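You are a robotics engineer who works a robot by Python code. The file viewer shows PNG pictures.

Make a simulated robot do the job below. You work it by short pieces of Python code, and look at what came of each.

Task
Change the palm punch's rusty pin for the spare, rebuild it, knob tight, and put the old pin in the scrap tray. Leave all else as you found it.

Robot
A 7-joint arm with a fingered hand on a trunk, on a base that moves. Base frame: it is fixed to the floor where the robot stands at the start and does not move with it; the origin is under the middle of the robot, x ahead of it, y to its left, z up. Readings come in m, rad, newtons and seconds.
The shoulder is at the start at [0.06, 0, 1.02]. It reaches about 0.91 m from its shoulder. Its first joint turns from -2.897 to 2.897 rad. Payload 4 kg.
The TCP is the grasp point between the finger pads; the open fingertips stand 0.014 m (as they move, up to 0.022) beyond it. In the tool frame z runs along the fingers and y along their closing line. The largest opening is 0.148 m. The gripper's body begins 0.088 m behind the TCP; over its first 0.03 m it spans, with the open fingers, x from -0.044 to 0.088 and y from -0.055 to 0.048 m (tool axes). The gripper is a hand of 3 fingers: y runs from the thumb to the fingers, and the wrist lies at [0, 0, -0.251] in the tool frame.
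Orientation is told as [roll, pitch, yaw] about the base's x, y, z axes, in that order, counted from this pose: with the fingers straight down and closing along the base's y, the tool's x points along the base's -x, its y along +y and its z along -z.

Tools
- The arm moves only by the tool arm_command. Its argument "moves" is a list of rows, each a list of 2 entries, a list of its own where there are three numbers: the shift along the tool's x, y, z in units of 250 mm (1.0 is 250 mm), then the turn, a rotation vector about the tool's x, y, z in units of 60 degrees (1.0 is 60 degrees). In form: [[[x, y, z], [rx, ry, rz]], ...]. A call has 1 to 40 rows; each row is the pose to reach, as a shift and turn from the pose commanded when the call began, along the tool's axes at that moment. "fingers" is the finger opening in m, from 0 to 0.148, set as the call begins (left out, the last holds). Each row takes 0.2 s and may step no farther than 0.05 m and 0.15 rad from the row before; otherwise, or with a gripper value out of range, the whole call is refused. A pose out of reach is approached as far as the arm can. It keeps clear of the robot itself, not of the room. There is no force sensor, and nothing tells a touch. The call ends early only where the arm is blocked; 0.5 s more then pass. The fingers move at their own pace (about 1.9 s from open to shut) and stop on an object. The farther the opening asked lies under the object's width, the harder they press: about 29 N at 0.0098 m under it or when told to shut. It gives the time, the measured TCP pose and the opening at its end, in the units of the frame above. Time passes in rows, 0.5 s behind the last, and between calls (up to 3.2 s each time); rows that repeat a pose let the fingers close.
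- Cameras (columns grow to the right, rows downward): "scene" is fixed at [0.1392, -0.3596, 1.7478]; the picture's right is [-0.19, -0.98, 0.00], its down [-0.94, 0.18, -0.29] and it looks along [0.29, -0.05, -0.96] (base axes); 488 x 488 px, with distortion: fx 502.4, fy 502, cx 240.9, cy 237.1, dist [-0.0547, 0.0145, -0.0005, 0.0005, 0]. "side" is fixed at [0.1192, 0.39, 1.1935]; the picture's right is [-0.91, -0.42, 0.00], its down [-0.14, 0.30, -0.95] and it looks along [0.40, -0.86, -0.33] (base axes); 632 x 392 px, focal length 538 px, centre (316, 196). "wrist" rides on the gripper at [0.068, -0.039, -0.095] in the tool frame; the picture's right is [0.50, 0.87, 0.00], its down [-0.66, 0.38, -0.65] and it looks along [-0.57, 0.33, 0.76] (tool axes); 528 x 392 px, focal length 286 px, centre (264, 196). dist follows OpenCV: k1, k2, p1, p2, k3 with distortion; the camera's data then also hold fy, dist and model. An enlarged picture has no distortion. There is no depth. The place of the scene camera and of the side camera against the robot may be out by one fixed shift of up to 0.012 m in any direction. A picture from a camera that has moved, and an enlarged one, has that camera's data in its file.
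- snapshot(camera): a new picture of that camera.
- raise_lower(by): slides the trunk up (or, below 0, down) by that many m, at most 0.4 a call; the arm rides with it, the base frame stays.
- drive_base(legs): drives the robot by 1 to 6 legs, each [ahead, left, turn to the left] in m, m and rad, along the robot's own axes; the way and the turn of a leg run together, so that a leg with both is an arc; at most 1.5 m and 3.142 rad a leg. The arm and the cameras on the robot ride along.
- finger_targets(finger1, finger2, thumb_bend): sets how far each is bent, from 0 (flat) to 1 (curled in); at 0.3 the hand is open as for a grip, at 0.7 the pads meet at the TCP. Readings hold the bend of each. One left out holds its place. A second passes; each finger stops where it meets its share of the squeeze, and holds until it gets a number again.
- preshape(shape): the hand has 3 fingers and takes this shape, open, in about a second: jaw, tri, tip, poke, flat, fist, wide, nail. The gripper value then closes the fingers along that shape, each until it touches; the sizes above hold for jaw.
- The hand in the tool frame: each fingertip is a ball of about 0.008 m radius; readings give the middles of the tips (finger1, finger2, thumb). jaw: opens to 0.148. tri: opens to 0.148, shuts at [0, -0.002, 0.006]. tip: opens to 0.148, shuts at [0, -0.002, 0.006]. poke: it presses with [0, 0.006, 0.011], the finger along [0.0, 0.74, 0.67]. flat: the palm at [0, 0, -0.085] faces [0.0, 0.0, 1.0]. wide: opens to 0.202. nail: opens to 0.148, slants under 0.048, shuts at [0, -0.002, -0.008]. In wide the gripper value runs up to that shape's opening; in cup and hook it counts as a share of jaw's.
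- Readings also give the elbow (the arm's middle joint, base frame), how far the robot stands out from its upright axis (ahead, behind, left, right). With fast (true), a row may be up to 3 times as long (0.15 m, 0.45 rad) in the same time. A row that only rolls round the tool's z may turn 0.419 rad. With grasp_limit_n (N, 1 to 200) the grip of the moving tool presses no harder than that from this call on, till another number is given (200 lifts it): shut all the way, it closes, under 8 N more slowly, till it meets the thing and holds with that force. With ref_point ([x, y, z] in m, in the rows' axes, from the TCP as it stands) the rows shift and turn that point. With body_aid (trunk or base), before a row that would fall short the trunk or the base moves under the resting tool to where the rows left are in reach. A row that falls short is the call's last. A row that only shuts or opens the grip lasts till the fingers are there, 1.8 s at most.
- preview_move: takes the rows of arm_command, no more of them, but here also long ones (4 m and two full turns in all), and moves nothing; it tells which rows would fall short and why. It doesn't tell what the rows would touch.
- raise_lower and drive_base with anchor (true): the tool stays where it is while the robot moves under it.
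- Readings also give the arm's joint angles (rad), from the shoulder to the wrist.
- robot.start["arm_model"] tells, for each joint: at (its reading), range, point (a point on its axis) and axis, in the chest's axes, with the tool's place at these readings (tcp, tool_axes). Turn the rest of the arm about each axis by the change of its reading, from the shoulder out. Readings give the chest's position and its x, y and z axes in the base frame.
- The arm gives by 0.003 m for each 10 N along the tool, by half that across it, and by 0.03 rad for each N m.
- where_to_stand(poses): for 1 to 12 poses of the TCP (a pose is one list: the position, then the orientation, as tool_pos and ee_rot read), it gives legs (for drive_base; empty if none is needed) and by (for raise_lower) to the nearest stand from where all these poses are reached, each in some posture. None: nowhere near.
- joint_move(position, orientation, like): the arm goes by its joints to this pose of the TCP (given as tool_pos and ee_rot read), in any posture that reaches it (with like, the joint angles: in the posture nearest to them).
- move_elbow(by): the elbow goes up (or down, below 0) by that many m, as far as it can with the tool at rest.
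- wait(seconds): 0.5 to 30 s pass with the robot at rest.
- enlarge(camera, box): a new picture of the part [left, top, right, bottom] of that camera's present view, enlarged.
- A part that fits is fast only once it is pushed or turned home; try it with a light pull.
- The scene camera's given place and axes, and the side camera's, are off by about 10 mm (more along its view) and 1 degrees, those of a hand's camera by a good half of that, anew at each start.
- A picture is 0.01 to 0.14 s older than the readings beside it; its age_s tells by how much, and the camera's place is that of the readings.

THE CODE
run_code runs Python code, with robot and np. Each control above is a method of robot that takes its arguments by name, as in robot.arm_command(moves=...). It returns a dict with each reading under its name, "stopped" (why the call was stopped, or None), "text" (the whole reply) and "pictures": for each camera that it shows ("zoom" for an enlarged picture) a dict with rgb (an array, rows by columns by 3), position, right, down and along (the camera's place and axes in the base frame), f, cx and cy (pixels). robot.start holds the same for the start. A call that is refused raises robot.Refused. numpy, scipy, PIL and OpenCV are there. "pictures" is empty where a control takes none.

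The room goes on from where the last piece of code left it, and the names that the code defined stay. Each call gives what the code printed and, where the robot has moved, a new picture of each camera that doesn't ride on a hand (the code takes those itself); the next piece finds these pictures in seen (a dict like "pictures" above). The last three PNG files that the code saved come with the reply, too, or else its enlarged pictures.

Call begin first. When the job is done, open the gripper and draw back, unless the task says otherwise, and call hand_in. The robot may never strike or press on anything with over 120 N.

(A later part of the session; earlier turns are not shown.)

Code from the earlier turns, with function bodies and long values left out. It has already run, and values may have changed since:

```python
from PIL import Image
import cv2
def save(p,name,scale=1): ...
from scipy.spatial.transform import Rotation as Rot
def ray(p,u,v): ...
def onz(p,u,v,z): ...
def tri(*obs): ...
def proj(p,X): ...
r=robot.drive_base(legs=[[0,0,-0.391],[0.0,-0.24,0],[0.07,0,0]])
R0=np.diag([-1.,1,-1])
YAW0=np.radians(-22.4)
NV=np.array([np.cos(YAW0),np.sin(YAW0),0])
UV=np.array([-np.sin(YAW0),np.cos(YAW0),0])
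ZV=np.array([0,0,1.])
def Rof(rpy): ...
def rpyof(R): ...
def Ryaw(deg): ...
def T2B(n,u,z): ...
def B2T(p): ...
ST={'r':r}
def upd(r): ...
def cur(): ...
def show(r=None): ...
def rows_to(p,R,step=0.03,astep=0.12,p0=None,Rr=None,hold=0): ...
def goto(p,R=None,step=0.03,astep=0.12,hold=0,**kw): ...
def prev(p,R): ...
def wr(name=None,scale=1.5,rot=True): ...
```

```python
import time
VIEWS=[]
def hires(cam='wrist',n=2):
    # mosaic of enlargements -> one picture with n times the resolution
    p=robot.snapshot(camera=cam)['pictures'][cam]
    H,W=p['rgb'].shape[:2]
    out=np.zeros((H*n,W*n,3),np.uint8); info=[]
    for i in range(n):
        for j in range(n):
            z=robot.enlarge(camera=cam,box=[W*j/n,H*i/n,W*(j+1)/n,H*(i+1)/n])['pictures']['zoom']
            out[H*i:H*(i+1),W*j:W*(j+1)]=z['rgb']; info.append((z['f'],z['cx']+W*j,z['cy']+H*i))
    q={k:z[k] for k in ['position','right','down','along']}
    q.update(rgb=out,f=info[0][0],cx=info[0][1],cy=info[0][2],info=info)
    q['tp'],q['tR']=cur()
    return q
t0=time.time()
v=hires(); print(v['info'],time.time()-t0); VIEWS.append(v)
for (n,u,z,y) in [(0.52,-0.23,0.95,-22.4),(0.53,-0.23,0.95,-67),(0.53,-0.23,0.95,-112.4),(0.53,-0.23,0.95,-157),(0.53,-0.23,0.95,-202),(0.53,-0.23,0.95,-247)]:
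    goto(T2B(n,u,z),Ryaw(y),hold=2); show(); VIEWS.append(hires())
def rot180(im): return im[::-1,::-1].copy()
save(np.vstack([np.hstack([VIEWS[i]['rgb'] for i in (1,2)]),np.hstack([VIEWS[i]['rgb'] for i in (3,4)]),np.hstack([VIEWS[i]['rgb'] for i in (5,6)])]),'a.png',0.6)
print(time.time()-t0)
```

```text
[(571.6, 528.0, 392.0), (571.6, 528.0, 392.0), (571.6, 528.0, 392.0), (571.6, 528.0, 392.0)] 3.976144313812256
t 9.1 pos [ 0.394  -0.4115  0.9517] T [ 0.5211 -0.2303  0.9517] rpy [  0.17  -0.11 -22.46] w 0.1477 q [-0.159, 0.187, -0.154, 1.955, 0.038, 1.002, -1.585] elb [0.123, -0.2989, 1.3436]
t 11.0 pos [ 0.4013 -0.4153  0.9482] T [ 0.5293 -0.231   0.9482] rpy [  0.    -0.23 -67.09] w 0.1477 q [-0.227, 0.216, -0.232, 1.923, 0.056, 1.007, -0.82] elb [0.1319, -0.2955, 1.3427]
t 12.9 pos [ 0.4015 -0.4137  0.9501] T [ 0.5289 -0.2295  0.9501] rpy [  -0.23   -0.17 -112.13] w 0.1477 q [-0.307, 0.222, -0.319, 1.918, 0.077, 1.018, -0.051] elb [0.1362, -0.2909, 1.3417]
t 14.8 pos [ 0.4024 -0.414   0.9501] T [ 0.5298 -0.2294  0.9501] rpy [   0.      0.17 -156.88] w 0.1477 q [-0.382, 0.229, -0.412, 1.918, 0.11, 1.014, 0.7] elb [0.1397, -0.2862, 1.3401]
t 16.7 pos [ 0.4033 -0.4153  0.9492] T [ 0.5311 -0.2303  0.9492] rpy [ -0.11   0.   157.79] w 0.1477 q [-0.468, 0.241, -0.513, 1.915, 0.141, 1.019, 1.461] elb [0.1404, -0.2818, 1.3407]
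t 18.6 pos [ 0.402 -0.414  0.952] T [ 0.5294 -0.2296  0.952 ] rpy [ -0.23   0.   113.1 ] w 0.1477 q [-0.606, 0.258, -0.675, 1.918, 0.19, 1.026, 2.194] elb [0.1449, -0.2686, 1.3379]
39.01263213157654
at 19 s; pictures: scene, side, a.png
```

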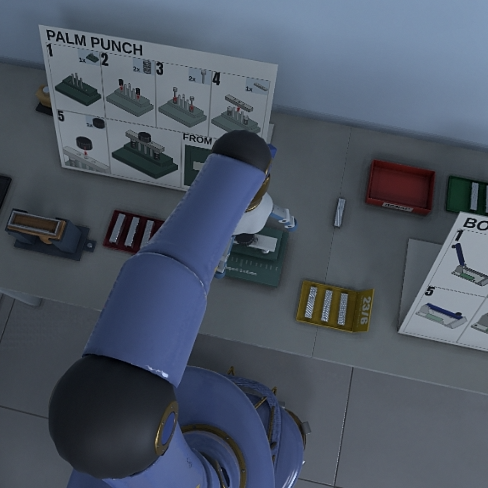

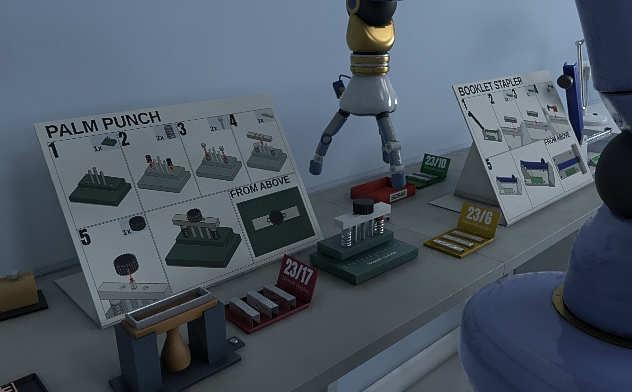

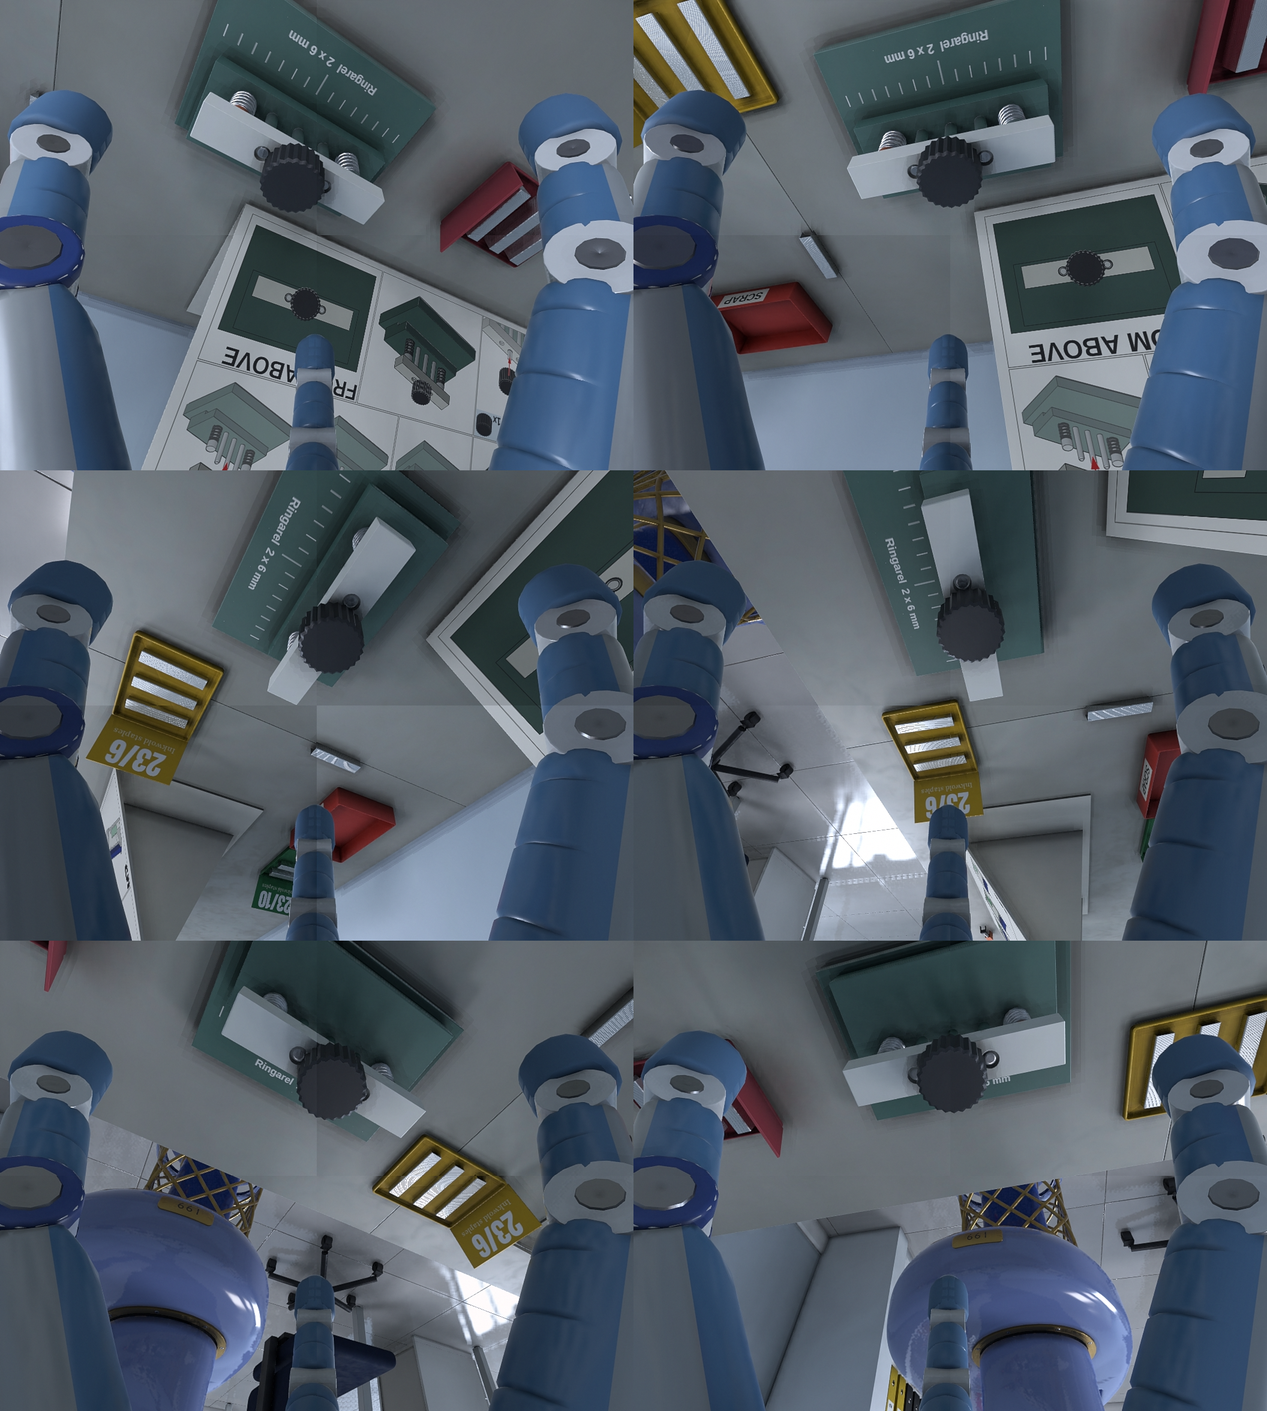

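```python
from PIL import ImageDraw
def crop(p,box,s=2,grid=50,pts=None,lines=None,gain=1.0):
    im=p['rgb'] if isinstance(p,dict) else p
    im=np.clip(im.astype(float)*gain,0,255).astype(np.uint8)
    l,t,r_,b=[int(x) for x in box]
    I=Image.fromarray(im).crop((l,t,r_,b)).resize((int((r_-l)*s),int((b-t)*s)),Image.BICUBIC)
    d=ImageDraw.Draw(I)
    f=lambda x,y:((x-l+0.5)*s,(y-t+0.5)*s)
    if grid:
        for x in range((l//grid+1)*grid,r_,grid):
            X=f(x,0)[0]; d.line([X,0,X,8],fill=(255,255,0)); d.text((X+2,8),str(x),fill=(255,255,0))
        for y in range((t//grid+1)*grid,b,grid):
            Y=f(0,y)[1]; d.line([0,Y,8,Y],fill=(255,255,0)); d.text((10,Y-5),str(y),fill=(255,255,0))
    for q in (pts if pts is not None else []):
        X,Y=f(*q); d.ellipse([X-1.5,Y-1.5,X+1.5,Y+1.5],fill=(255,0,0))
    for L in (lines or []):
        d.line([f(*q) for q in L],fill=(255,60,255),width=1)
    return np.array(I)
save(crop(VIEWS[1],[270,0,770,400],2,gain=1.3),'a.png')
save(crop(VIEWS[3],[320,0,820,420],2,gain=1.3),'b.png')
save(crop(VIEWS[5],[290,0,790,400],2,gain=1.3),'c.png')
```

```text
at 19 s; pictures: a.png, b.png, c.png
```

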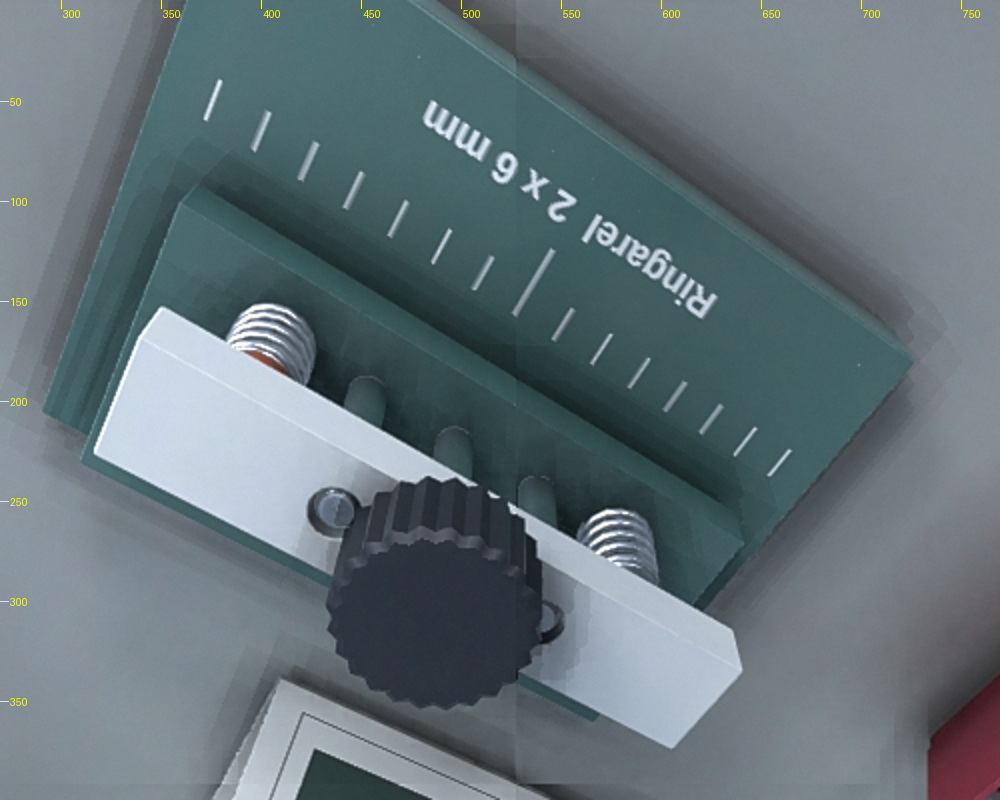

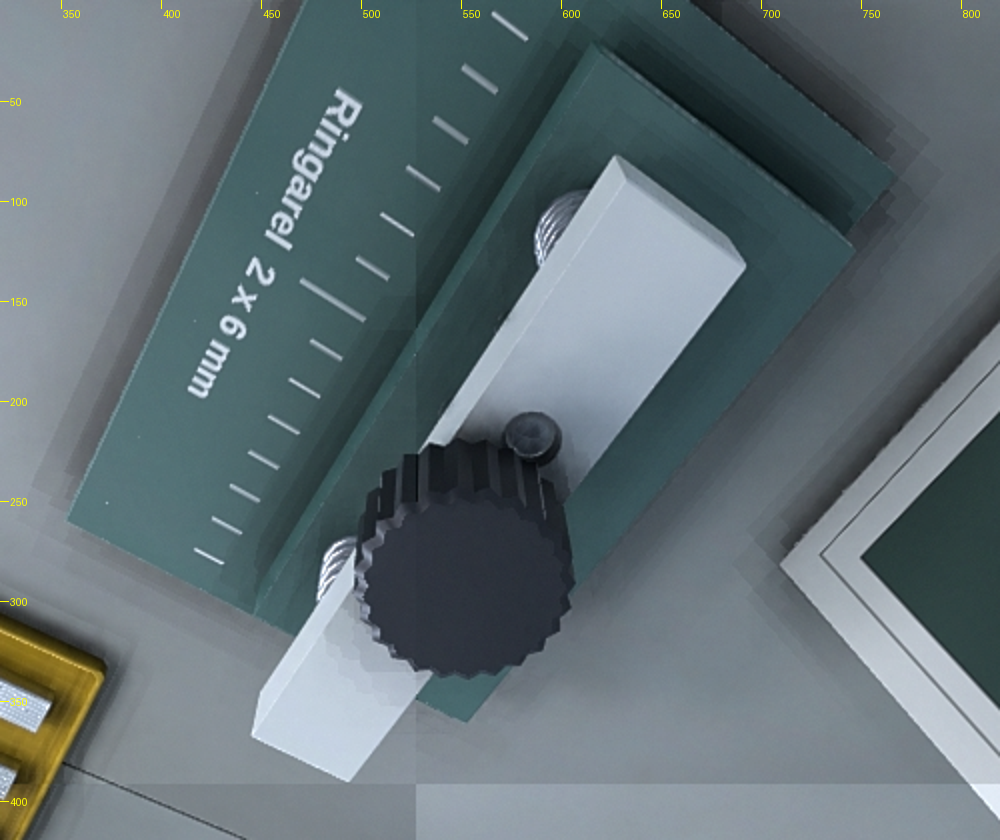

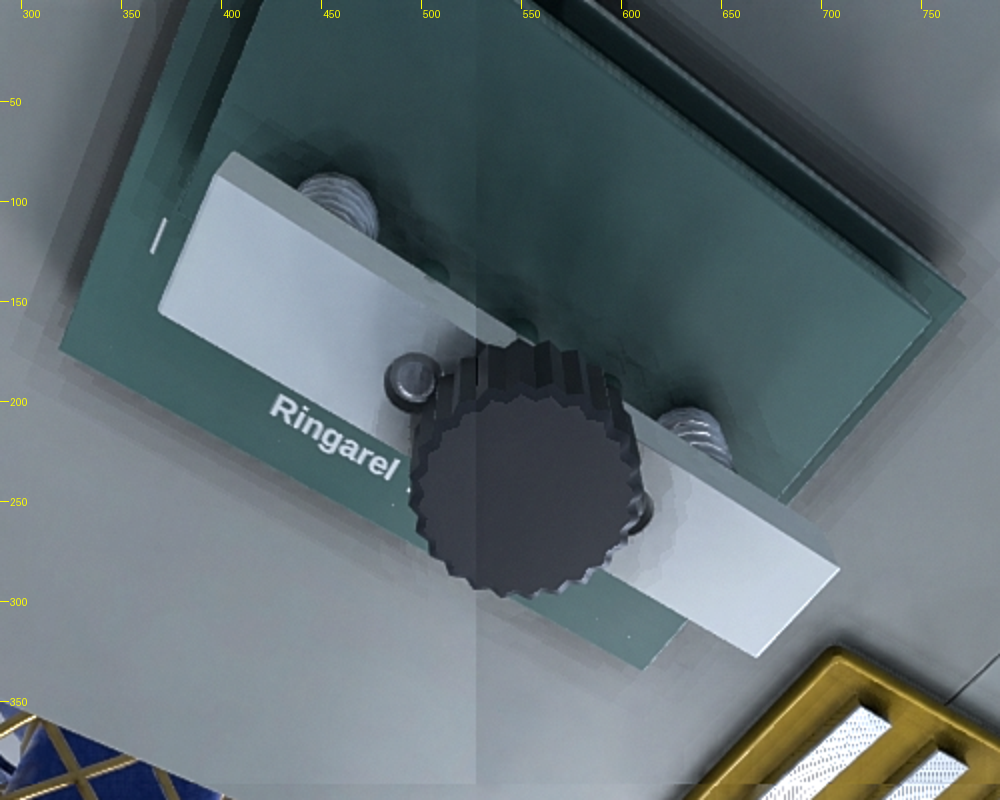

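```python
picks={1:((270,0),dict(barFR=(143,338),barBR=(94,453),barFL=(742,671),barBL=(672,749),barbFR=(162,307),barbFL=(733,629),baseBR=(43,411),baseFL=(906,364),blkBR=(80,461),blkBL=(595,721),blkFR=(180,208),blkFL=(744,545),tMf=(553,250),tMb=(516,315),tRf=(220,80),tRb=(206,121),tLf=(790,450),tLb=(769,475))),
3:((320,0),dict(barFL=(626,172),barBL=(746,266),barFR=(252,735),barBR=(348,782),barbFL=(616,155),barbFR=(260,692),baseFR=(67,520),baseBL=(894,177),blkFL=(603,50),blkBL=(853,246),blkBR=(467,722),blkFR=(255,614),tMf=(301,281),tMb=(365,320),tRf=(194,548),tRb=(223,563),tLf=(493,13),tLb=(527,39))),
5:((290,0),dict(barBL=(216,174),barFL=(158,311),barBR=(840,569),barFR=(756,657),baseFL=(59,349),baseFR=(645,670),baseBR=(966,297),blkBR=(931,319),blkFL=(175,210),tLb=(165,218),tLf=(152,253)))}
OBS={}
for i,(o,d) in picks.items():
    for k,q in d.items(): OBS.setdefault(k,[]).append((i,o[0]+q[0]/2,o[1]+q[1]/2))
OBS={k:v for k,v in OBS.items() if len(v)>1}
for k,v in OBS.items():
    X,e=tri(*[(VIEWS[i],a,b) for i,a,b in v]); print(k,B2T(X),np.round(np.array(e)*1000,1))
# mount from the given data
for v in VIEWS:
    Rc=np.array([v['right'],v['down'],v['along']]).T
    print(v['tR'].T@(v['position']-v['tp']), (v['tR'].T@Rc).T.ravel())
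```

```text
barFR [ 0.5277 -0.2852  0.8842] [0.3 0.2 0.5]
barBR [ 0.5477 -0.2861  0.8843] [0.2 0.1 0.3]
barFL [ 0.5308 -0.1787  0.8843] [0.6 0.7 0.6]
barBL [ 0.5508 -0.1794  0.8849] [0.4 0.4 0.4]
barbFR [ 0.5279 -0.2852  0.8709] [0.1 0.1]
barbFL [ 0.5304 -0.1788  0.8731] [0.1 0.1]
baseBR [ 0.5831 -0.3052  0.8192] [1. 1.]
baseFL [ 0.4874 -0.1599  0.8208] [0.6 0.6]
blkBR [ 0.5789 -0.2931  0.8377] [0.8 0.5 0.9]
blkBL [ 0.5809 -0.1734  0.8397] [0. 0.]
blkFR [ 0.5254 -0.2909  0.8379] [0.1 0.1]
blkFL [ 0.5285 -0.172   0.839 ] [0.7 0.2 0.8]
tMf [ 0.5044 -0.2308  0.8211] [0.6 0.6]
tMb [ 0.518  -0.2309  0.8213] [0.7 0.7]
tRf [ 0.5095 -0.2937  0.8195] [0.4 0.4]
tRb [ 0.5164 -0.2936  0.82  ] [0.4 0.4]
tLf [ 0.5131 -0.1728  0.8265] [3.1 4.6 3.5]
tLb [ 0.5197 -0.1729  0.8261] [3.1 4.7 3.6]
baseFR [ 0.4832 -0.3029  0.8192] [1. 1.]
[ 0.0667 -0.038  -0.0953] [ 0.5002  0.8659  0.0001 -0.655   0.3784 -0.6541 -0.5664  0.3271  0.7564]
[ 0.0687 -0.0387 -0.0936] [ 0.5009  0.8655 -0.0017 -0.656   0.3783 -0.6532 -0.5647  0.3283  0.7572]
[ 0.0678 -0.0375 -0.0947] [ 0.5023  0.8647  0.0001 -0.654   0.3799 -0.6542 -0.5656  0.3286  0.7564]
[ 0.0686 -0.0391 -0.0939] [ 0.5001  0.8659 -0.0007 -0.6562  0.3785 -0.6528 -0.5649  0.3269  0.7576]
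[ 0.0682 -0.0383 -0.094 ] [ 0.4976  0.8675  0.0003 -0.6554  0.3763 -0.6549 -0.5681  0.3256  0.7558]
[ 0.0676 -0.0397 -0.0951] [ 0.5003  0.8659  0.0014 -0.6561  0.3801 -0.6519 -0.5649  0.3253  0.7584]
[ 0.0681 -0.0396 -0.0927] [ 0.5013  0.8654 -0.0004 -0.655   0.3792 -0.6535 -0.5653  0.3277  0.757 ]
at 19 s; pictures: none, as the robot has not moved
```

```python
CMD={'p':T2B(0.53,-0.23,0.95),'R':Ryaw(-247)}
LOG=[]
def go(p=None,R=None,step=0.03,astep=0.12,hold=1,**kw):
    p=CMD['p'] if p is None else np.array(p,float); R=CMD['R'] if R is None else R
    rows=rows_to(p,R,step,astep,CMD['p'],CMD['R'],hold)
    assert len(rows)<=40,len(rows)
    r=upd(robot.arm_command(moves=rows,**kw))
    CMD['p']=p.copy();CMD['R']=R.copy()
    m,Rm=cur(); LOG.append((m-p,Rot.from_matrix(Rm@R.T).as_rotvec()))
    return r
for (n,u,z,y) in [(0.50,-0.16,1.02,-247),(0.47,-0.28,1.04,-170),(0.57,-0.20,1.05,-112),(0.47,-0.17,0.96,-112),(0.44,-0.23,0.96,-52),(0.52,-0.30,0.97,-22),(0.53,-0.23,1.08,-52)]:
    go(T2B(n,u,z),Ryaw(y),hold=2); v=hires(); VIEWS.append(v)
    Rc=np.array([v['right'],v['down'],v['along']]).T
    print(LOG[-1][0]*1000,LOG[-1][1]*1000,'|',CMD['R'].T@(v['position']-CMD['p']), (CMD['R'].T@Rc).T.ravel())
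save(np.vstack([np.hstack([VIEWS[i]['rgb'] for i in (7,8)]),np.hstack([VIEWS[i]['rgb'] for i in (9,10)]),np.hstack([VIEWS[i]['rgb'] for i in (11,12)])]),'a.png',0.6)
```

```text
[-0.5018 -0.2374  1.1   ] [0.     0.     6.7779] | [ 0.066  -0.0392 -0.0952] [ 0.5034  0.8641  0.0007 -0.6521  0.3805 -0.6557 -0.5669  0.3296  0.755 ]
[-0.4369 -0.624   1.9   ] [-0.5269  2.9534  4.0597] | [ 0.0683 -0.0391 -0.0952] [ 0.5042  0.8637 -0.0008 -0.652   0.3802 -0.656  -0.5662  0.3313  0.7548]
[-0.7772  0.2193  0.4   ] [-2.3837  7.4376 -1.2462] | [ 0.0693 -0.039  -0.096 ] [ 0.4999  0.8661  0.0066 -0.6516  0.3809 -0.6561 -0.5707  0.3236  0.7547]
[-1.3547 -1.4241  2.3   ] [ 0.      0.     -2.2312] | [ 0.0677 -0.0388 -0.0964] [ 0.4986  0.8668 -0.0002 -0.6557  0.3771 -0.6541 -0.5668  0.3263  0.7564]
[-1.5541  0.4166  0.8   ] [ 4.0411 -1.9155  2.5672] | [ 0.0668 -0.0403 -0.0947] [ 0.5031  0.8642 -0.0039 -0.6546  0.3782 -0.6545 -0.5642  0.3318  0.7561]
[-0.2428 -0.8796  1.    ] [-2.587   4.2787  0.9784] | [ 0.0678 -0.0386 -0.0966] [ 0.5009  0.8656  0.0033 -0.6565  0.3824 -0.6503 -0.5641  0.3235  0.7597]
[-0.9632 -0.3871  1.1   ] [-7.2884  4.4587 -0.4408] | [ 0.0675 -0.0371 -0.0954] [ 0.5001  0.866   0.0064 -0.6552  0.3832 -0.6509 -0.5661  0.3213  0.7592]
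at 32 s; pictures: scene, side, a.png
```

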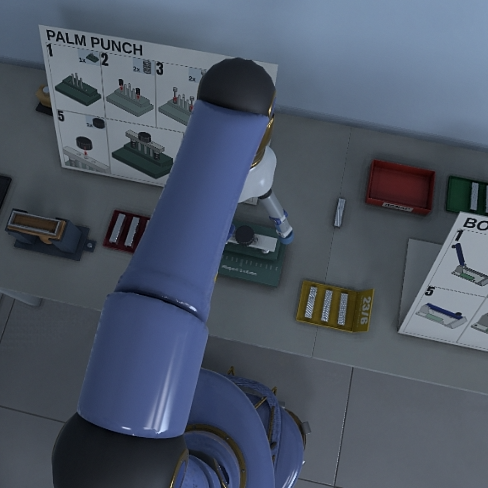

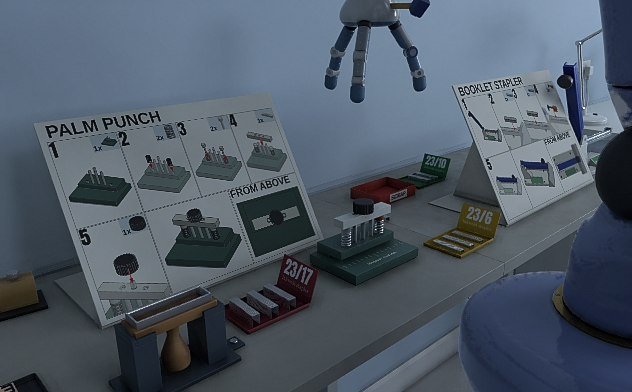

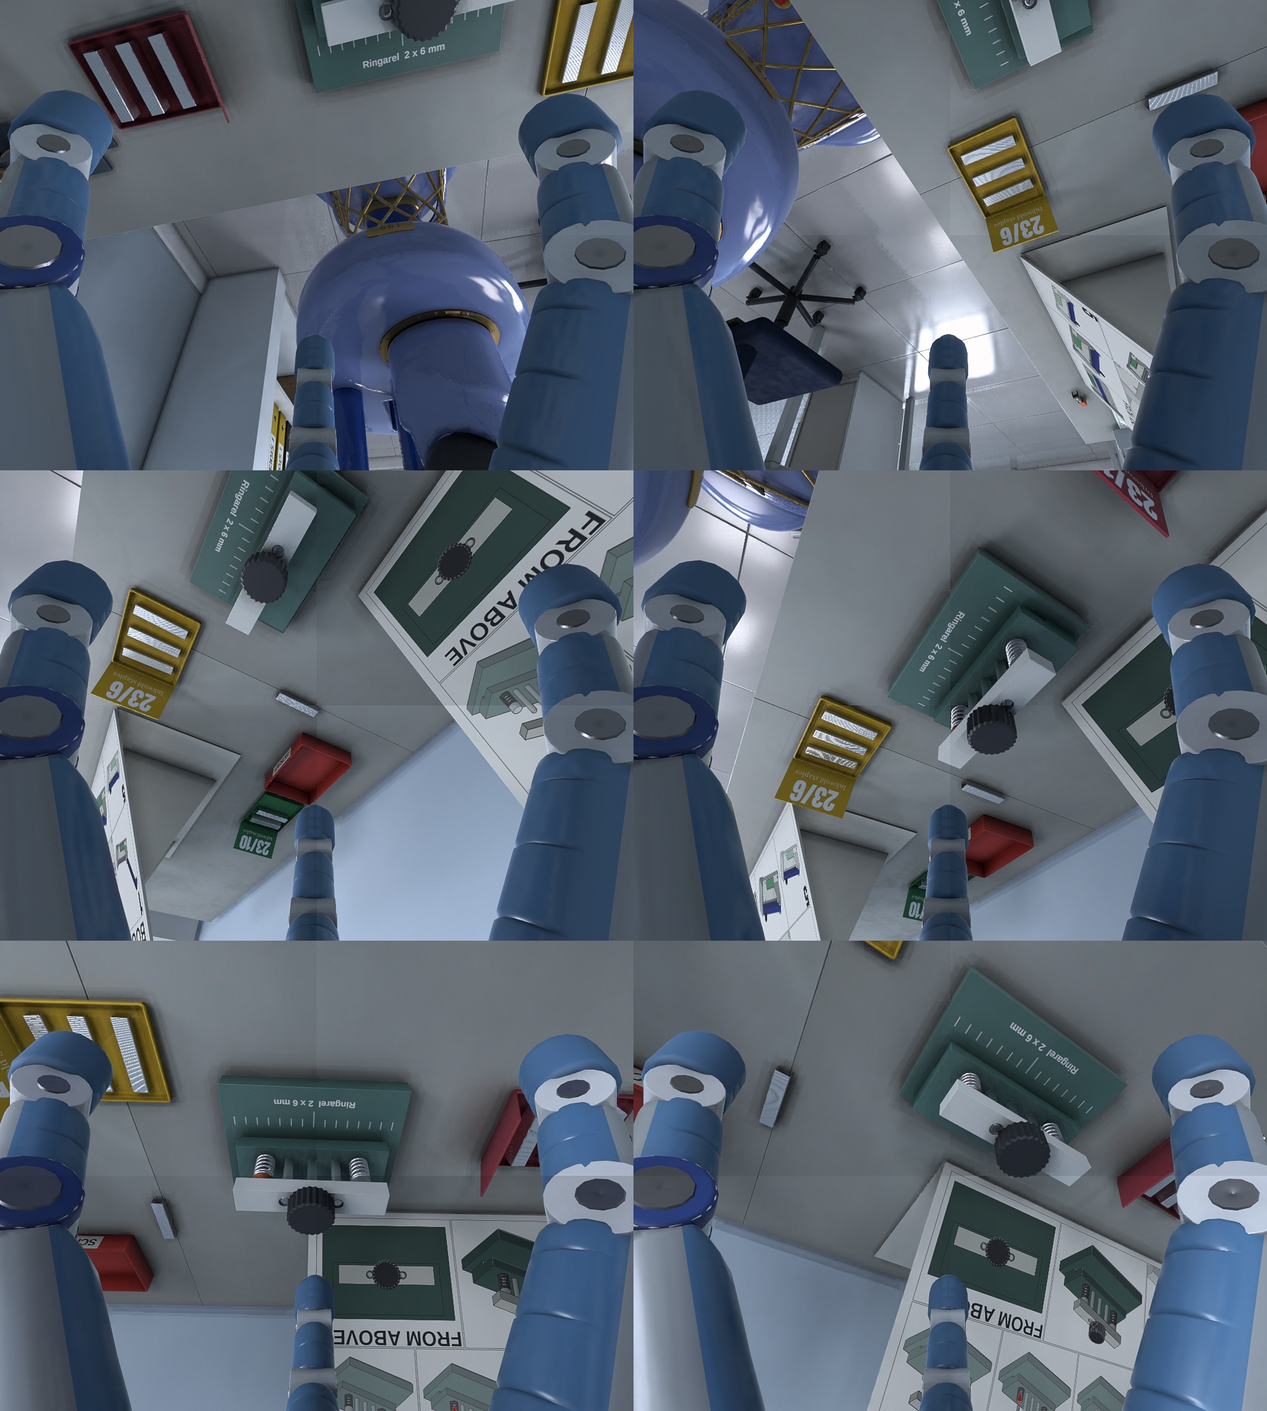

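```python
from scipy.optimize import least_squares
def ortho(M):
    U,_,Vt=np.linalg.svd(M); return U@Vt
def camR(v): return ortho(np.array([v['right'],v['down'],v['along']]).T)
# nominal mount
RM0=Rot.from_matrix([v['tR'].T@camR(v) for v in VIEWS]).mean().as_matrix()
PM0=np.mean([v['tR'].T@(v['position']-v['tp']) for v in VIEWS],0)
print(PM0,RM0.T)
al=np.array([-0.068,0.068*np.tan(np.pi/6),0]);
m=lambda X,Y,ox,oy:(X/0.6-ox,Y/0.6-oy)
extra={11:dict(barFR=m(234,1185,0,1568),barBR=m(234,1211,0,1568),barFL=m(389,1191,0,1568),barBL=m(386,1215,0,1568),baseFR=m(220,1083,0,1568),baseFL=m(411,1090,0,1568)),
12:dict(barBR=m(940,1113,1056,1568),barBL=m(1071,1186,1056,1568),barFL=m(1090,1168,1056,1568),baseFL=m(1124,1085,1056,1568),baseBR=m(900,1099,1056,1568)),
9:dict(barFR=m(226,624,0,784),barBR=m(248,635,0,784),barBL=m(317,510,0,784),baseFR=m(190,580,0,784),blkBR=m(283,632,0,784)),
10:dict(baseFR=m(888,695,1056,784),barFR=m(938,761,1056,784),barBL=m(1056,669,1056,784)),
0:dict(barBR=(326,248),barBL=(537,353),barFL=(559,322),baseFL=(629,212),baseBR=(306,226))}
for i,d in extra.items():
    for k,q in d.items(): OBS[k].append((i,)+tuple(q))
for k in ['tLf','tLb']: OBS.pop(k,None)
names=list(OBS)
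X0=np.array([tri(*[(VIEWS[i],a,b) for i,a,b in OBS[k]])[0] for k in names])
def cam_corr(v,mt,dv=None):
    Rc=camR(v); pc=np.array(v['position'])
    p=pc+Rc@mt[:3]; R=Rc@Rot.from_rotvec(mt[3:6]).as_matrix()
    if dv is not None:
        p=p+dv[:3]; R=Rot.from_rotvec(dv[3:]).as_matrix()@R
    return p,R
def pj(v,p,R,X):
    Y=(np.atleast_2d(X)-p)@R
    return np.c_[v['cx']+v['f']*Y[:,0]/Y[:,2],v['cy']+v['f']*Y[:,1]/Y[:,2]]
def res(x):
    mt=x[:6];X=x[6:].reshape(-1,3);o=[]
    for k,Xk in zip(names,X):
        for i,a,b in OBS[k]:
            p,R=cam_corr(VIEWS[i],mt); o+=list(pj(VIEWS[i],p,R,Xk)[0]-(a,b))
    return np.array(o)
s=least_squares(res,np.r_[np.zeros(6),X0.ravel()],loss='soft_l1')
MT=s.x[:6]; print(MT,np.std(s.fun), RM0@MT[:3])
for k,Xk in zip(names,s.x[6:].reshape(-1,3)): print(k,B2T(Xk))
```

```text
[ 0.0678 -0.0386 -0.0943] [[ 0.5003  0.8659 -0.0003]
 [-0.6553  0.3784 -0.6538]
 [-0.566   0.3273  0.7567]]
[ 0.0023 -0.0016 -0.0073  0.0084 -0.0098 -0.0034] 1.819106547617802 [ 0.0064 -0.001  -0.0045]
barFR [ 0.5279 -0.2903  0.8733]
barBR [ 0.5494 -0.291   0.8738]
barFL [ 0.5312 -0.1742  0.873 ]
barBL [ 0.553  -0.1746  0.8737]
barbFR [ 0.528  -0.2903  0.8588]
barbFL [ 0.5311 -0.174   0.8601]
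baseBR [ 0.5886 -0.3116  0.803 ]
baseFL [ 0.4837 -0.1532  0.8017]
blkBR [ 0.5836 -0.2994  0.8216]
blkBL [ 0.5866 -0.1682  0.8222]
blkFR [ 0.5251 -0.297   0.8221]
blkFL [ 0.5286 -0.1664  0.8224]
tMf [ 0.502  -0.2312  0.8029]
tMb [ 0.517  -0.2314  0.803 ]
tRf [ 0.5075 -0.3003  0.8015]
tRb [ 0.5152 -0.3002  0.8019]
baseFR [ 0.4784 -0.3084  0.8013]
at 32 s; pictures: none, as the robot has not moved
```

```python
from scipy.ndimage import map_coordinates, gaussian_filter
def Rz(a): c,s=np.cos(a),np.sin(a); return np.array([[c,-s,0],[s,c,0],[0,0,1.]])
# punch frame: x=back(b), y=left(a), z up, origin on the centre post at z=0 (base frame height)
DIM=dict(barb=0.011,bara=0.058,bart=0.8735,barl=0.8595,kb0=-0.0135,kb1=0.045,ka=0.066,kt=0.822,sb0=-0.059,sb1=0.046,sa=0.078,st=0.802,tk=0.010,tb=-0.027)
def boxes(D,bar=True):
    B=[(np.array([D['kb0'],-D['ka'],D['kt']-0.014]),np.array([D['kb1'],D['ka'],D['kt']])),(np.array([D['sb0'],-D['sa'],D['st']-0.018]),np.array([D['sb1'],D['sa'],D['st']]))]
    if bar: B.append((np.array([-D['barb'],-D['bara'],D['barl']]),np.array([D['barb'],D['bara'],D['bart']])))
    return B
def rect(b0,b1,a,z):
    c=[(b0,-a,z),(b0,a,z),(b1,a,z),(b1,-a,z)]
    return [(np.array(c[i]),np.array(c[(i+1)%4])) for i in range(4)]
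def segs(D,bar=True):
    S=[(a,b,'e') for a,b in rect(D['kb0'],D['kb1'],D['ka'],D['kt'])+rect(D['sb0'],D['sb1'],D['sa'],D['st'])]
    S+=[(np.array([D['tb']-0.003,i*D['tk'],D['st']]),np.array([D['tb']+0.003,i*D['tk'],D['st']]),'l') for i in range(-7,8)]
    if bar: S+=[(a,b,'e') for a,b in rect(-D['barb'],D['barb'],D['bara'],D['bart'])+rect(-D['barb'],D['barb'],D['bara'],D['barl'])]
    return S
def hitbox(o,X,lo,hi,eps=3e-4):
    d=X-o
    with np.errstate(divide='ignore',invalid='ignore'):
        t0=(lo+eps-o)/d; t1=(hi-eps-o)/d
    tn=np.minimum(t0,t1).max(1); tf=np.maximum(t0,t1).min(1)
    return (tn<tf)&(tn<1)&(tf>0)
def hitcyl(o,X,c,r,z0,z1):
    out=np.zeros(len(X),bool)
    for z in np.linspace(z0,z1,12):
        t=(z-o[2])/(X[:,2]-o[2]); P=o+(X-o)*t[:,None]
        out|=(np.hypot(P[:,0]-c[0],P[:,1]-c[1])<r)&(t<1)&(t>0)
    return out
def prep(v):
    if 'g' not in v:
        im=v['rgb'].astype(np.float32); v['g']=gaussian_filter(im.mean(2),0.8)
        v['blue']=cv2.dilate((gaussian_filter(im[...,2]-im[...,0],1.5)>0.33*gaussian_filter(im[...,2],1.5)+4).astype(np.uint8)&(gaussian_filter(im[...,2]-im[...,1],1.5)>12).astype(np.uint8),np.ones((15,15),np.uint8))>0
    return v
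def search(v,q,nrm,kind,w):
    t=np.arange(-w-1,w+1.01,0.25); tg=np.c_[-nrm[:,1],nrm[:,0]]
    prof=0
    for k in (-1.5,0,1.5):
        P=q[:,None]+nrm[:,None]*t[None,:,None]+k*tg[:,None]
        prof=prof+map_coordinates(v['g'],[P[...,1]-0.5,P[...,0]-0.5],order=1,mode='nearest')/3
    if kind=='e': sc=np.abs(prof[:,8:]-prof[:,:-8])
    else: sc=prof[:,4:-4]-np.median(prof,1)[:,None]
    tt=t[4:-4]; j=sc.argmax(1); ok=(j>0)&(j<len(tt)-1); j=np.clip(j,1,len(tt)-2); I=np.arange(len(q))
    a,b,c=sc[I,j-1],sc[I,j],sc[I,j+1]
    off=tt[j]+0.25*0.5*(a-c)/np.minimum(a-2*b+c,-1e-6)
    return off,ok&(b>7)
def measure(v,p,R,pose,D,w,bar=True,knob=True,cyls=None):
    prep(v); Rp=Rz(pose[2]); o=np.array([pose[0],pose[1],0]); oc=Rp.T@(p-o); out=[]
    H,W=v['g'].shape
    cy=[((0,s*0.04),0.0105,D['kt'],0.862) for s in (-1,1)]+[((0,s*0.02),0.0055,D['kt'],0.876) for s in (-1,0,1)]
    if knob: cy.append(((0,0),0.0195,0.872,0.894))
    cy+=cyls or []
    for si,(a,b,kind) in enumerate(segs(D,bar)):
        n=3 if kind=='l' else max(4,int(np.linalg.norm(b-a)/0.004))
        f=(np.arange(n)+0.75)/(n+0.5); X=a+(b-a)*f[:,None]
        vis=np.ones(n,bool)
        for lo,hi in boxes(D,bar): vis&=~hitbox(oc,X,lo,hi)
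        for c in cy: vis&=~hitcyl(oc,X,*c)
        q=pj(v,p,R,X@Rp.T+o); q2=pj(v,p,R,(X+(b-a)*1e-3)@Rp.T+o); tg=q2-q; tg/=np.linalg.norm(tg,axis=1)[:,None]; nrm=np.c_[tg[:,1],-tg[:,0]]
        vis&=(q[:,0]>8)&(q[:,0]<W-8)&(q[:,1]>8)&(q[:,1]<H-8)
        if not vis.any(): continue
        f,q,nrm=f[vis],q[vis],nrm[vis]
        off,ok=search(v,q,nrm,kind,w); ok&=~v['blue'][q[:,1].astype(int),q[:,0].astype(int)]
        for k in np.where(ok)[0]: out.append((si,f[k],*(q[k]+nrm[k]*off[k]),*nrm[k]))
    return np.array(out).reshape(-1,6)
def eres(v,p,R,pose,D,M,bar=True,S=None):
    S=S or segs(D,bar); A=np.array([s[0] for s in S]);B=np.array([s[1] for s in S]); si=M[:,0].astype(int)
    X=A[si]+(B[si]-A[si])*M[:,1:2]
    q=pj(v,p,R,X@Rz(pose[2]).T+np.array([pose[0],pose[1],0]))
    return ((q-M[:,2:4])*M[:,4:6]).sum(1)
c=T2B(0.5404,-0.2325,0); POSE=np.array([c[0],c[1],YAW0-0.030])
keys=[k for k in DIM if k!='tb']; nV=len(VIEWS)
x=np.r_[MT,POSE,[DIM[k] for k in keys],np.zeros(6*nV)]
def unpack(x):
    D=dict(DIM); D.update(zip(keys,x[9:9+len(keys)])); return x[:6],x[6:9],D,x[9+len(keys):].reshape(-1,6)
for w in (7,4,2.5,2):
    mt,pose,D,dv=unpack(x)
    Ms=[measure(v,*cam_corr(v,mt,dv[i]),pose,D,w) for i,v in enumerate(VIEWS)]
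    def res(x):
        mt,pose,D,dv=unpack(x); S=segs(D)
        o=[np.arcsinh(eres(v,*cam_corr(v,mt,dv[i]),pose,D,Ms[i],S=S)/0.7)*0.7 for i,v in enumerate(VIEWS)]
        return np.concatenate(o+[dv[:,:3].ravel()/0.0005,dv[:,3:].ravel()/0.002])
    s=least_squares(res,x,x_scale=1e-3,max_nfev=15); x=s.x; print(w,[len(M) for M in Ms],np.median(np.abs(s.fun)))
MT,POSE,D,dv=unpack(x); DIM=D
print(MT,RM0@MT[:3]); print(B2T(np.r_[POSE[:2],0]),np.degrees(POSE[2])); print({k:round(v,4) for k,v in D.items()}); print(dv*1000)
def overlay(v,p,R,pose,D,bar=True):
    return [pj(v,p,R,np.array([a,b])@Rz(pose[2]).T+np.array([pose[0],pose[1],0]))-0.5 for a,b,_ in segs(D,bar)]
for i,nm,box in [(1,'a.png',[270,0,770,400]),(11,'b.png',[330,180,730,500])]:
    save(crop(VIEWS[i],box,2.5,lines=overlay(VIEWS[i],*cam_corr(VIEWS[i],MT,dv[i]),POSE,D),gain=1.3),nm)
```

```text
7 [221, 191, 193, 180, 139, 185, 176, 64, 96, 224, 218, 216, 168, 177] 0.3049262850333954
4 [238, 192, 208, 209, 173, 178, 180, 79, 96, 238, 220, 225, 168, 157] 0.26661008958102633
2.5 [235, 201, 206, 203, 172, 191, 172, 80, 97, 216, 217, 223, 155, 156] 0.2615274958795958
2 [220, 200, 207, 199, 173, 176, 172, 78, 86, 220, 217, 217, 154, 156] 0.24972559662970772
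[ 0.001   0.0329 -0.0489  0.0049 -0.0042 -0.0115] [ 0.0067 -0.0027 -0.0585]
[ 0.5404 -0.2329  0.    ] -23.6284016431091
{'barb': np.float64(0.011), 'bara': np.float64(0.0582), 'bart': np.float64(0.9285), 'barl': np.float64(0.9144), 'kb0': np.float64(-0.0137), 'kb1': np.float64(0.0453), 'ka': np.float64(0.0655), 'kt': np.float64(0.877), 'sb0': np.float64(-0.06), 'sb1': np.float64(0.045), 'sa': np.float64(0.0781), 'st': np.float64(0.8574), 'tk': np.float64(0.0098), 'tb': -0.027}
[[-0.8045 -0.0385 -0.8894 -2.585   2.2837 -0.8043]
 [ 0.5462  0.4605 -0.3561 -0.6166  0.5829  0.5971]
 [-0.0574  0.3138  1.2873  1.6137  3.0881 -2.392 ]
 [ 0.3293 -0.4416 -0.1832 -3.4153 -2.0731 -2.0487]
 [ 0.3268  0.1224  0.26    2.2797  0.5367  1.4861]
 [-0.1992 -0.1675  0.2306 -1.3341  1.7497  0.5621]
 [ 0.5412  0.3121  0.5626 -1.086   1.9368  0.573 ]
 [ 0.3399 -0.4694  0.5334 -3.7565  0.3206  1.1416]
 [-0.537   0.0253 -0.085  -0.252   0.5719 -1.0555]
 [ 0.0746 -0.448  -0.7755 -1.3342 -0.6771  1.0592]
 [-0.714  -0.1046 -1.0225 -1.5871  0.1117  0.4984]
 [ 0.1024  0.4685 -0.3091 -0.3818 -0.8224  1.6471]
 [ 0.452  -0.0654  0.2133 -0.8638 -0.009  -1.0527]
 [-0.3982  0.0308  0.534  -1.4329  1.2678 -0.1859]]
at 32 s; pictures: a.png, b.png
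```

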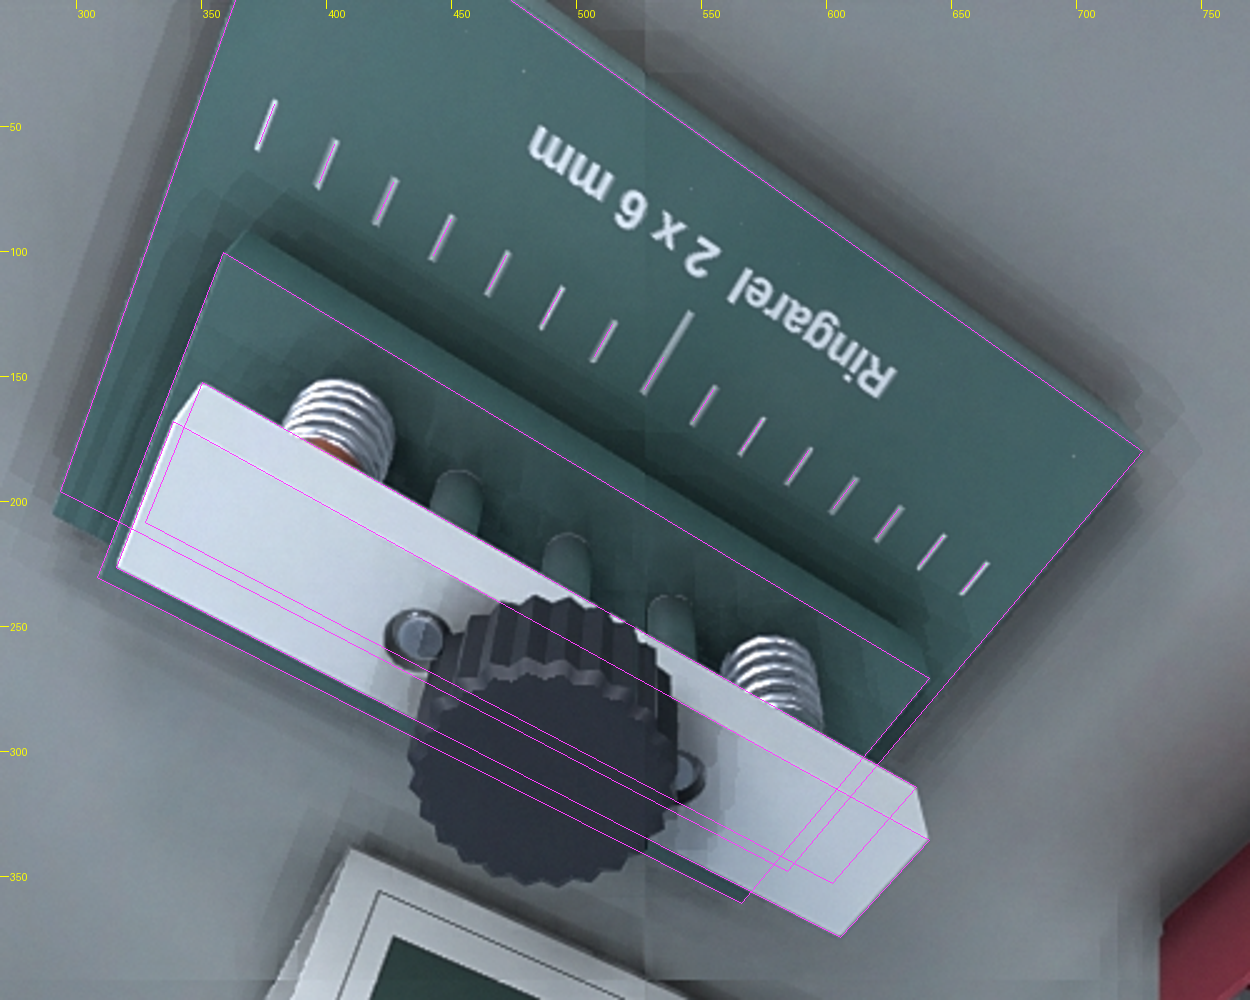

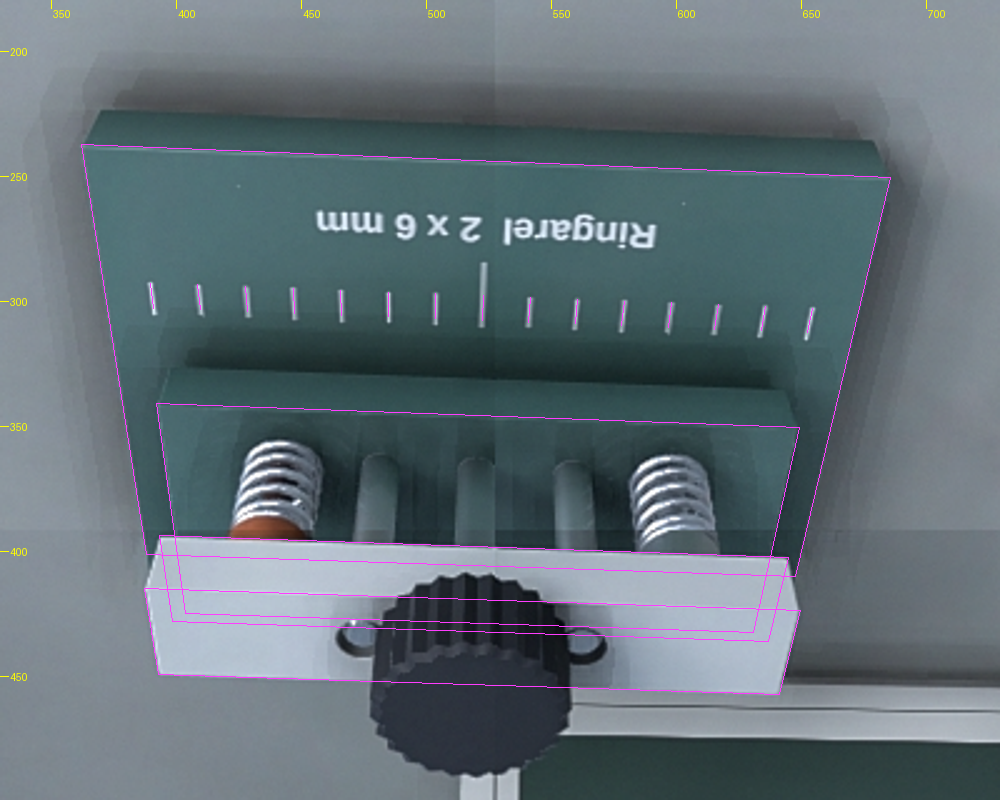

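```python
dz=0.8735-DIM['bart']
for k in ['bart','barl','kt','st']: DIM[k]+=dz
MT[:3]+=RM0.T@np.array([0,0,-dz]); DIM['sb1']=0.049
print(RM0@MT[:3])
def tilt(axis,deg,R): return Rot.from_rotvec(np.array(axis)*np.radians(deg)).as_matrix()@R
for (n,u,z,y,ax,dg) in [(0.53,-0.23,0.965,-52,UV,-25),(0.53,-0.23,0.965,-52,UV,22),(0.53,-0.23,0.965,-112,NV,22),(0.53,-0.23,0.965,-112,NV,-25)]:
    go(T2B(n,u,z),tilt(ax,dg,Ryaw(y)),hold=2); v=hires(); VIEWS.append(v); print(LOG[-1][0]*1000,LOG[-1][1]*1000)
go(T2B(0.53,-0.23,0.965),Ryaw(-112),hold=2); show()
nV=len(VIEWS)
x=np.r_[MT,POSE,[DIM[k] for k in keys],dv.ravel(),np.zeros(24)]
for w in (8,5,2.5,2):
    mt,pose,D,dv=unpack(x)
    Ms=[measure(v,*cam_corr(v,mt,dv[i]),pose,D,w) for i,v in enumerate(VIEWS)]
    s=least_squares(res,x,x_scale=1e-3,max_nfev=15); x=s.x; print(w,[len(M) for M in Ms],np.median(np.abs(s.fun)))
MT,POSE,D,dv=unpack(x); DIM=D
print(MT,RM0@MT[:3]); print(B2T(np.r_[POSE[:2],0]),np.degrees(POSE[2])); print({k:round(float(v),4) for k,v in D.items()}); print(dv*1000)
ims=[]
for i in range(14,18):
    ims.append(crop(VIEWS[i],[200,0,850,600],1,lines=overlay(VIEWS[i],*cam_corr(VIEWS[i],MT,dv[i]),POSE,D),gain=1.3))
save(np.vstack([np.hstack(ims[:2]),np.hstack(ims[2:])]),'a.png')
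```

```text
[ 0.0067 -0.0027 -0.0035]
[-1.1632  1.2129  1.    ] [-2.9583 -0.5362  0.3415]
[-0.5632 -0.4871  1.6   ] [-3.1154  1.266   0.636 ]
[-1.1632 -0.3871  2.1   ] [-0.2565  1.9265 -4.0983]
[ 0.2368 -0.8871  1.7   ] [-2.2325  1.6272 -0.2685]
t 41.4 pos [ 0.402  -0.4147  0.9664] T [ 0.5297 -0.2302  0.9664] rpy [  -0.06   -0.06 -112.07] w 0.1477 q [-0.838, 0.304, -0.963, 1.888, 0.279, 1.094, -0.241] elb [0.15, -0.2452, 1.3352]
8 [219, 210, 199, 208, 187, 189, 169, 76, 100, 270, 210, 224, 190, 169, 88, 246, 245, 90] 0.31393254709189883
5 [222, 202, 174, 208, 187, 184, 169, 74, 104, 267, 208, 212, 219, 177, 93, 229, 233, 106] 0.30692042110855056
2.5 [220, 163, 191, 210, 181, 187, 159, 75, 83, 233, 188, 206, 203, 176, 93, 226, 232, 103] 0.26860113337341696
2 [222, 179, 190, 207, 155, 187, 162, 75, 79, 224, 186, 205, 187, 177, 93, 226, 235, 100] 0.2548198838887689
[ 0.0018 -0.0049 -0.0055  0.0032 -0.008  -0.0078] [ 0.0072 -0.0021 -0.001 ]
[ 0.5405 -0.2331  0.    ] -23.931409710843603
{'barb': 0.0109, 'bara': 0.0581, 'bart': 0.872, 'barl': 0.8578, 'kb0': -0.0159, 'kb1': 0.0458, 'ka': 0.0657, 'kt': 0.8193, 'sb0': -0.0601, 'sb1': 0.0495, 'sa': 0.0779, 'st': 0.801, 'tk': 0.0098, 'tb': -0.027}
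[[-1.0152 -0.0803 -0.3041 -3.356   2.6731 -1.128 ]
 [ 0.6581 -0.109  -0.173  -0.8789  0.9756 -0.4495]
 [-0.0308  0.127   1.7785  2.1245  4.5932 -3.1234]
 [ 0.6181 -0.7285  0.3592 -2.5394 -0.319  -2.0201]
 [-0.6347  0.2058  0.6311  1.19   -3.2419  1.9786]
 [-0.2106 -0.4179  0.0161 -0.6889  4.2751 -0.0899]
 [ 0.5819  0.2012  0.5498 -0.7995  3.7432  0.8202]
 [ 0.7728 -0.6366  0.649  -4.4467 -0.2673  1.6064]
 [-0.4035  0.2176  0.1381  1.3192  1.1171 -1.1673]
 [ 0.0427 -0.5846  0.04   -0.7949 -1.3404  0.9187]
 [-0.4131 -0.5588 -0.6955 -0.5343  0.5787 -0.0957]
 [ 0.0372  0.3648  0.0848 -0.5075 -0.6914  1.5001]
 [ 0.4339 -0.0054 -1.1053 -2.8674 -6.9619  0.4664]
 [-0.6047  0.0912  0.3477 -1.9992 -0.2733 -0.68  ]
 [ 0.1181  0.3975 -0.363   0.3739  0.1815  0.4304]
 [ 0.0336  0.7149 -1.286   2.3156  0.7678  1.2898]
 [ 0.0178  0.5748 -0.6637  2.2697  0.1834  0.2588]
 [ 0.0012  0.2243 -0.0032  0.2794 -1.7647  0.1794]]
at 41 s; pictures: scene, side, a.png
```

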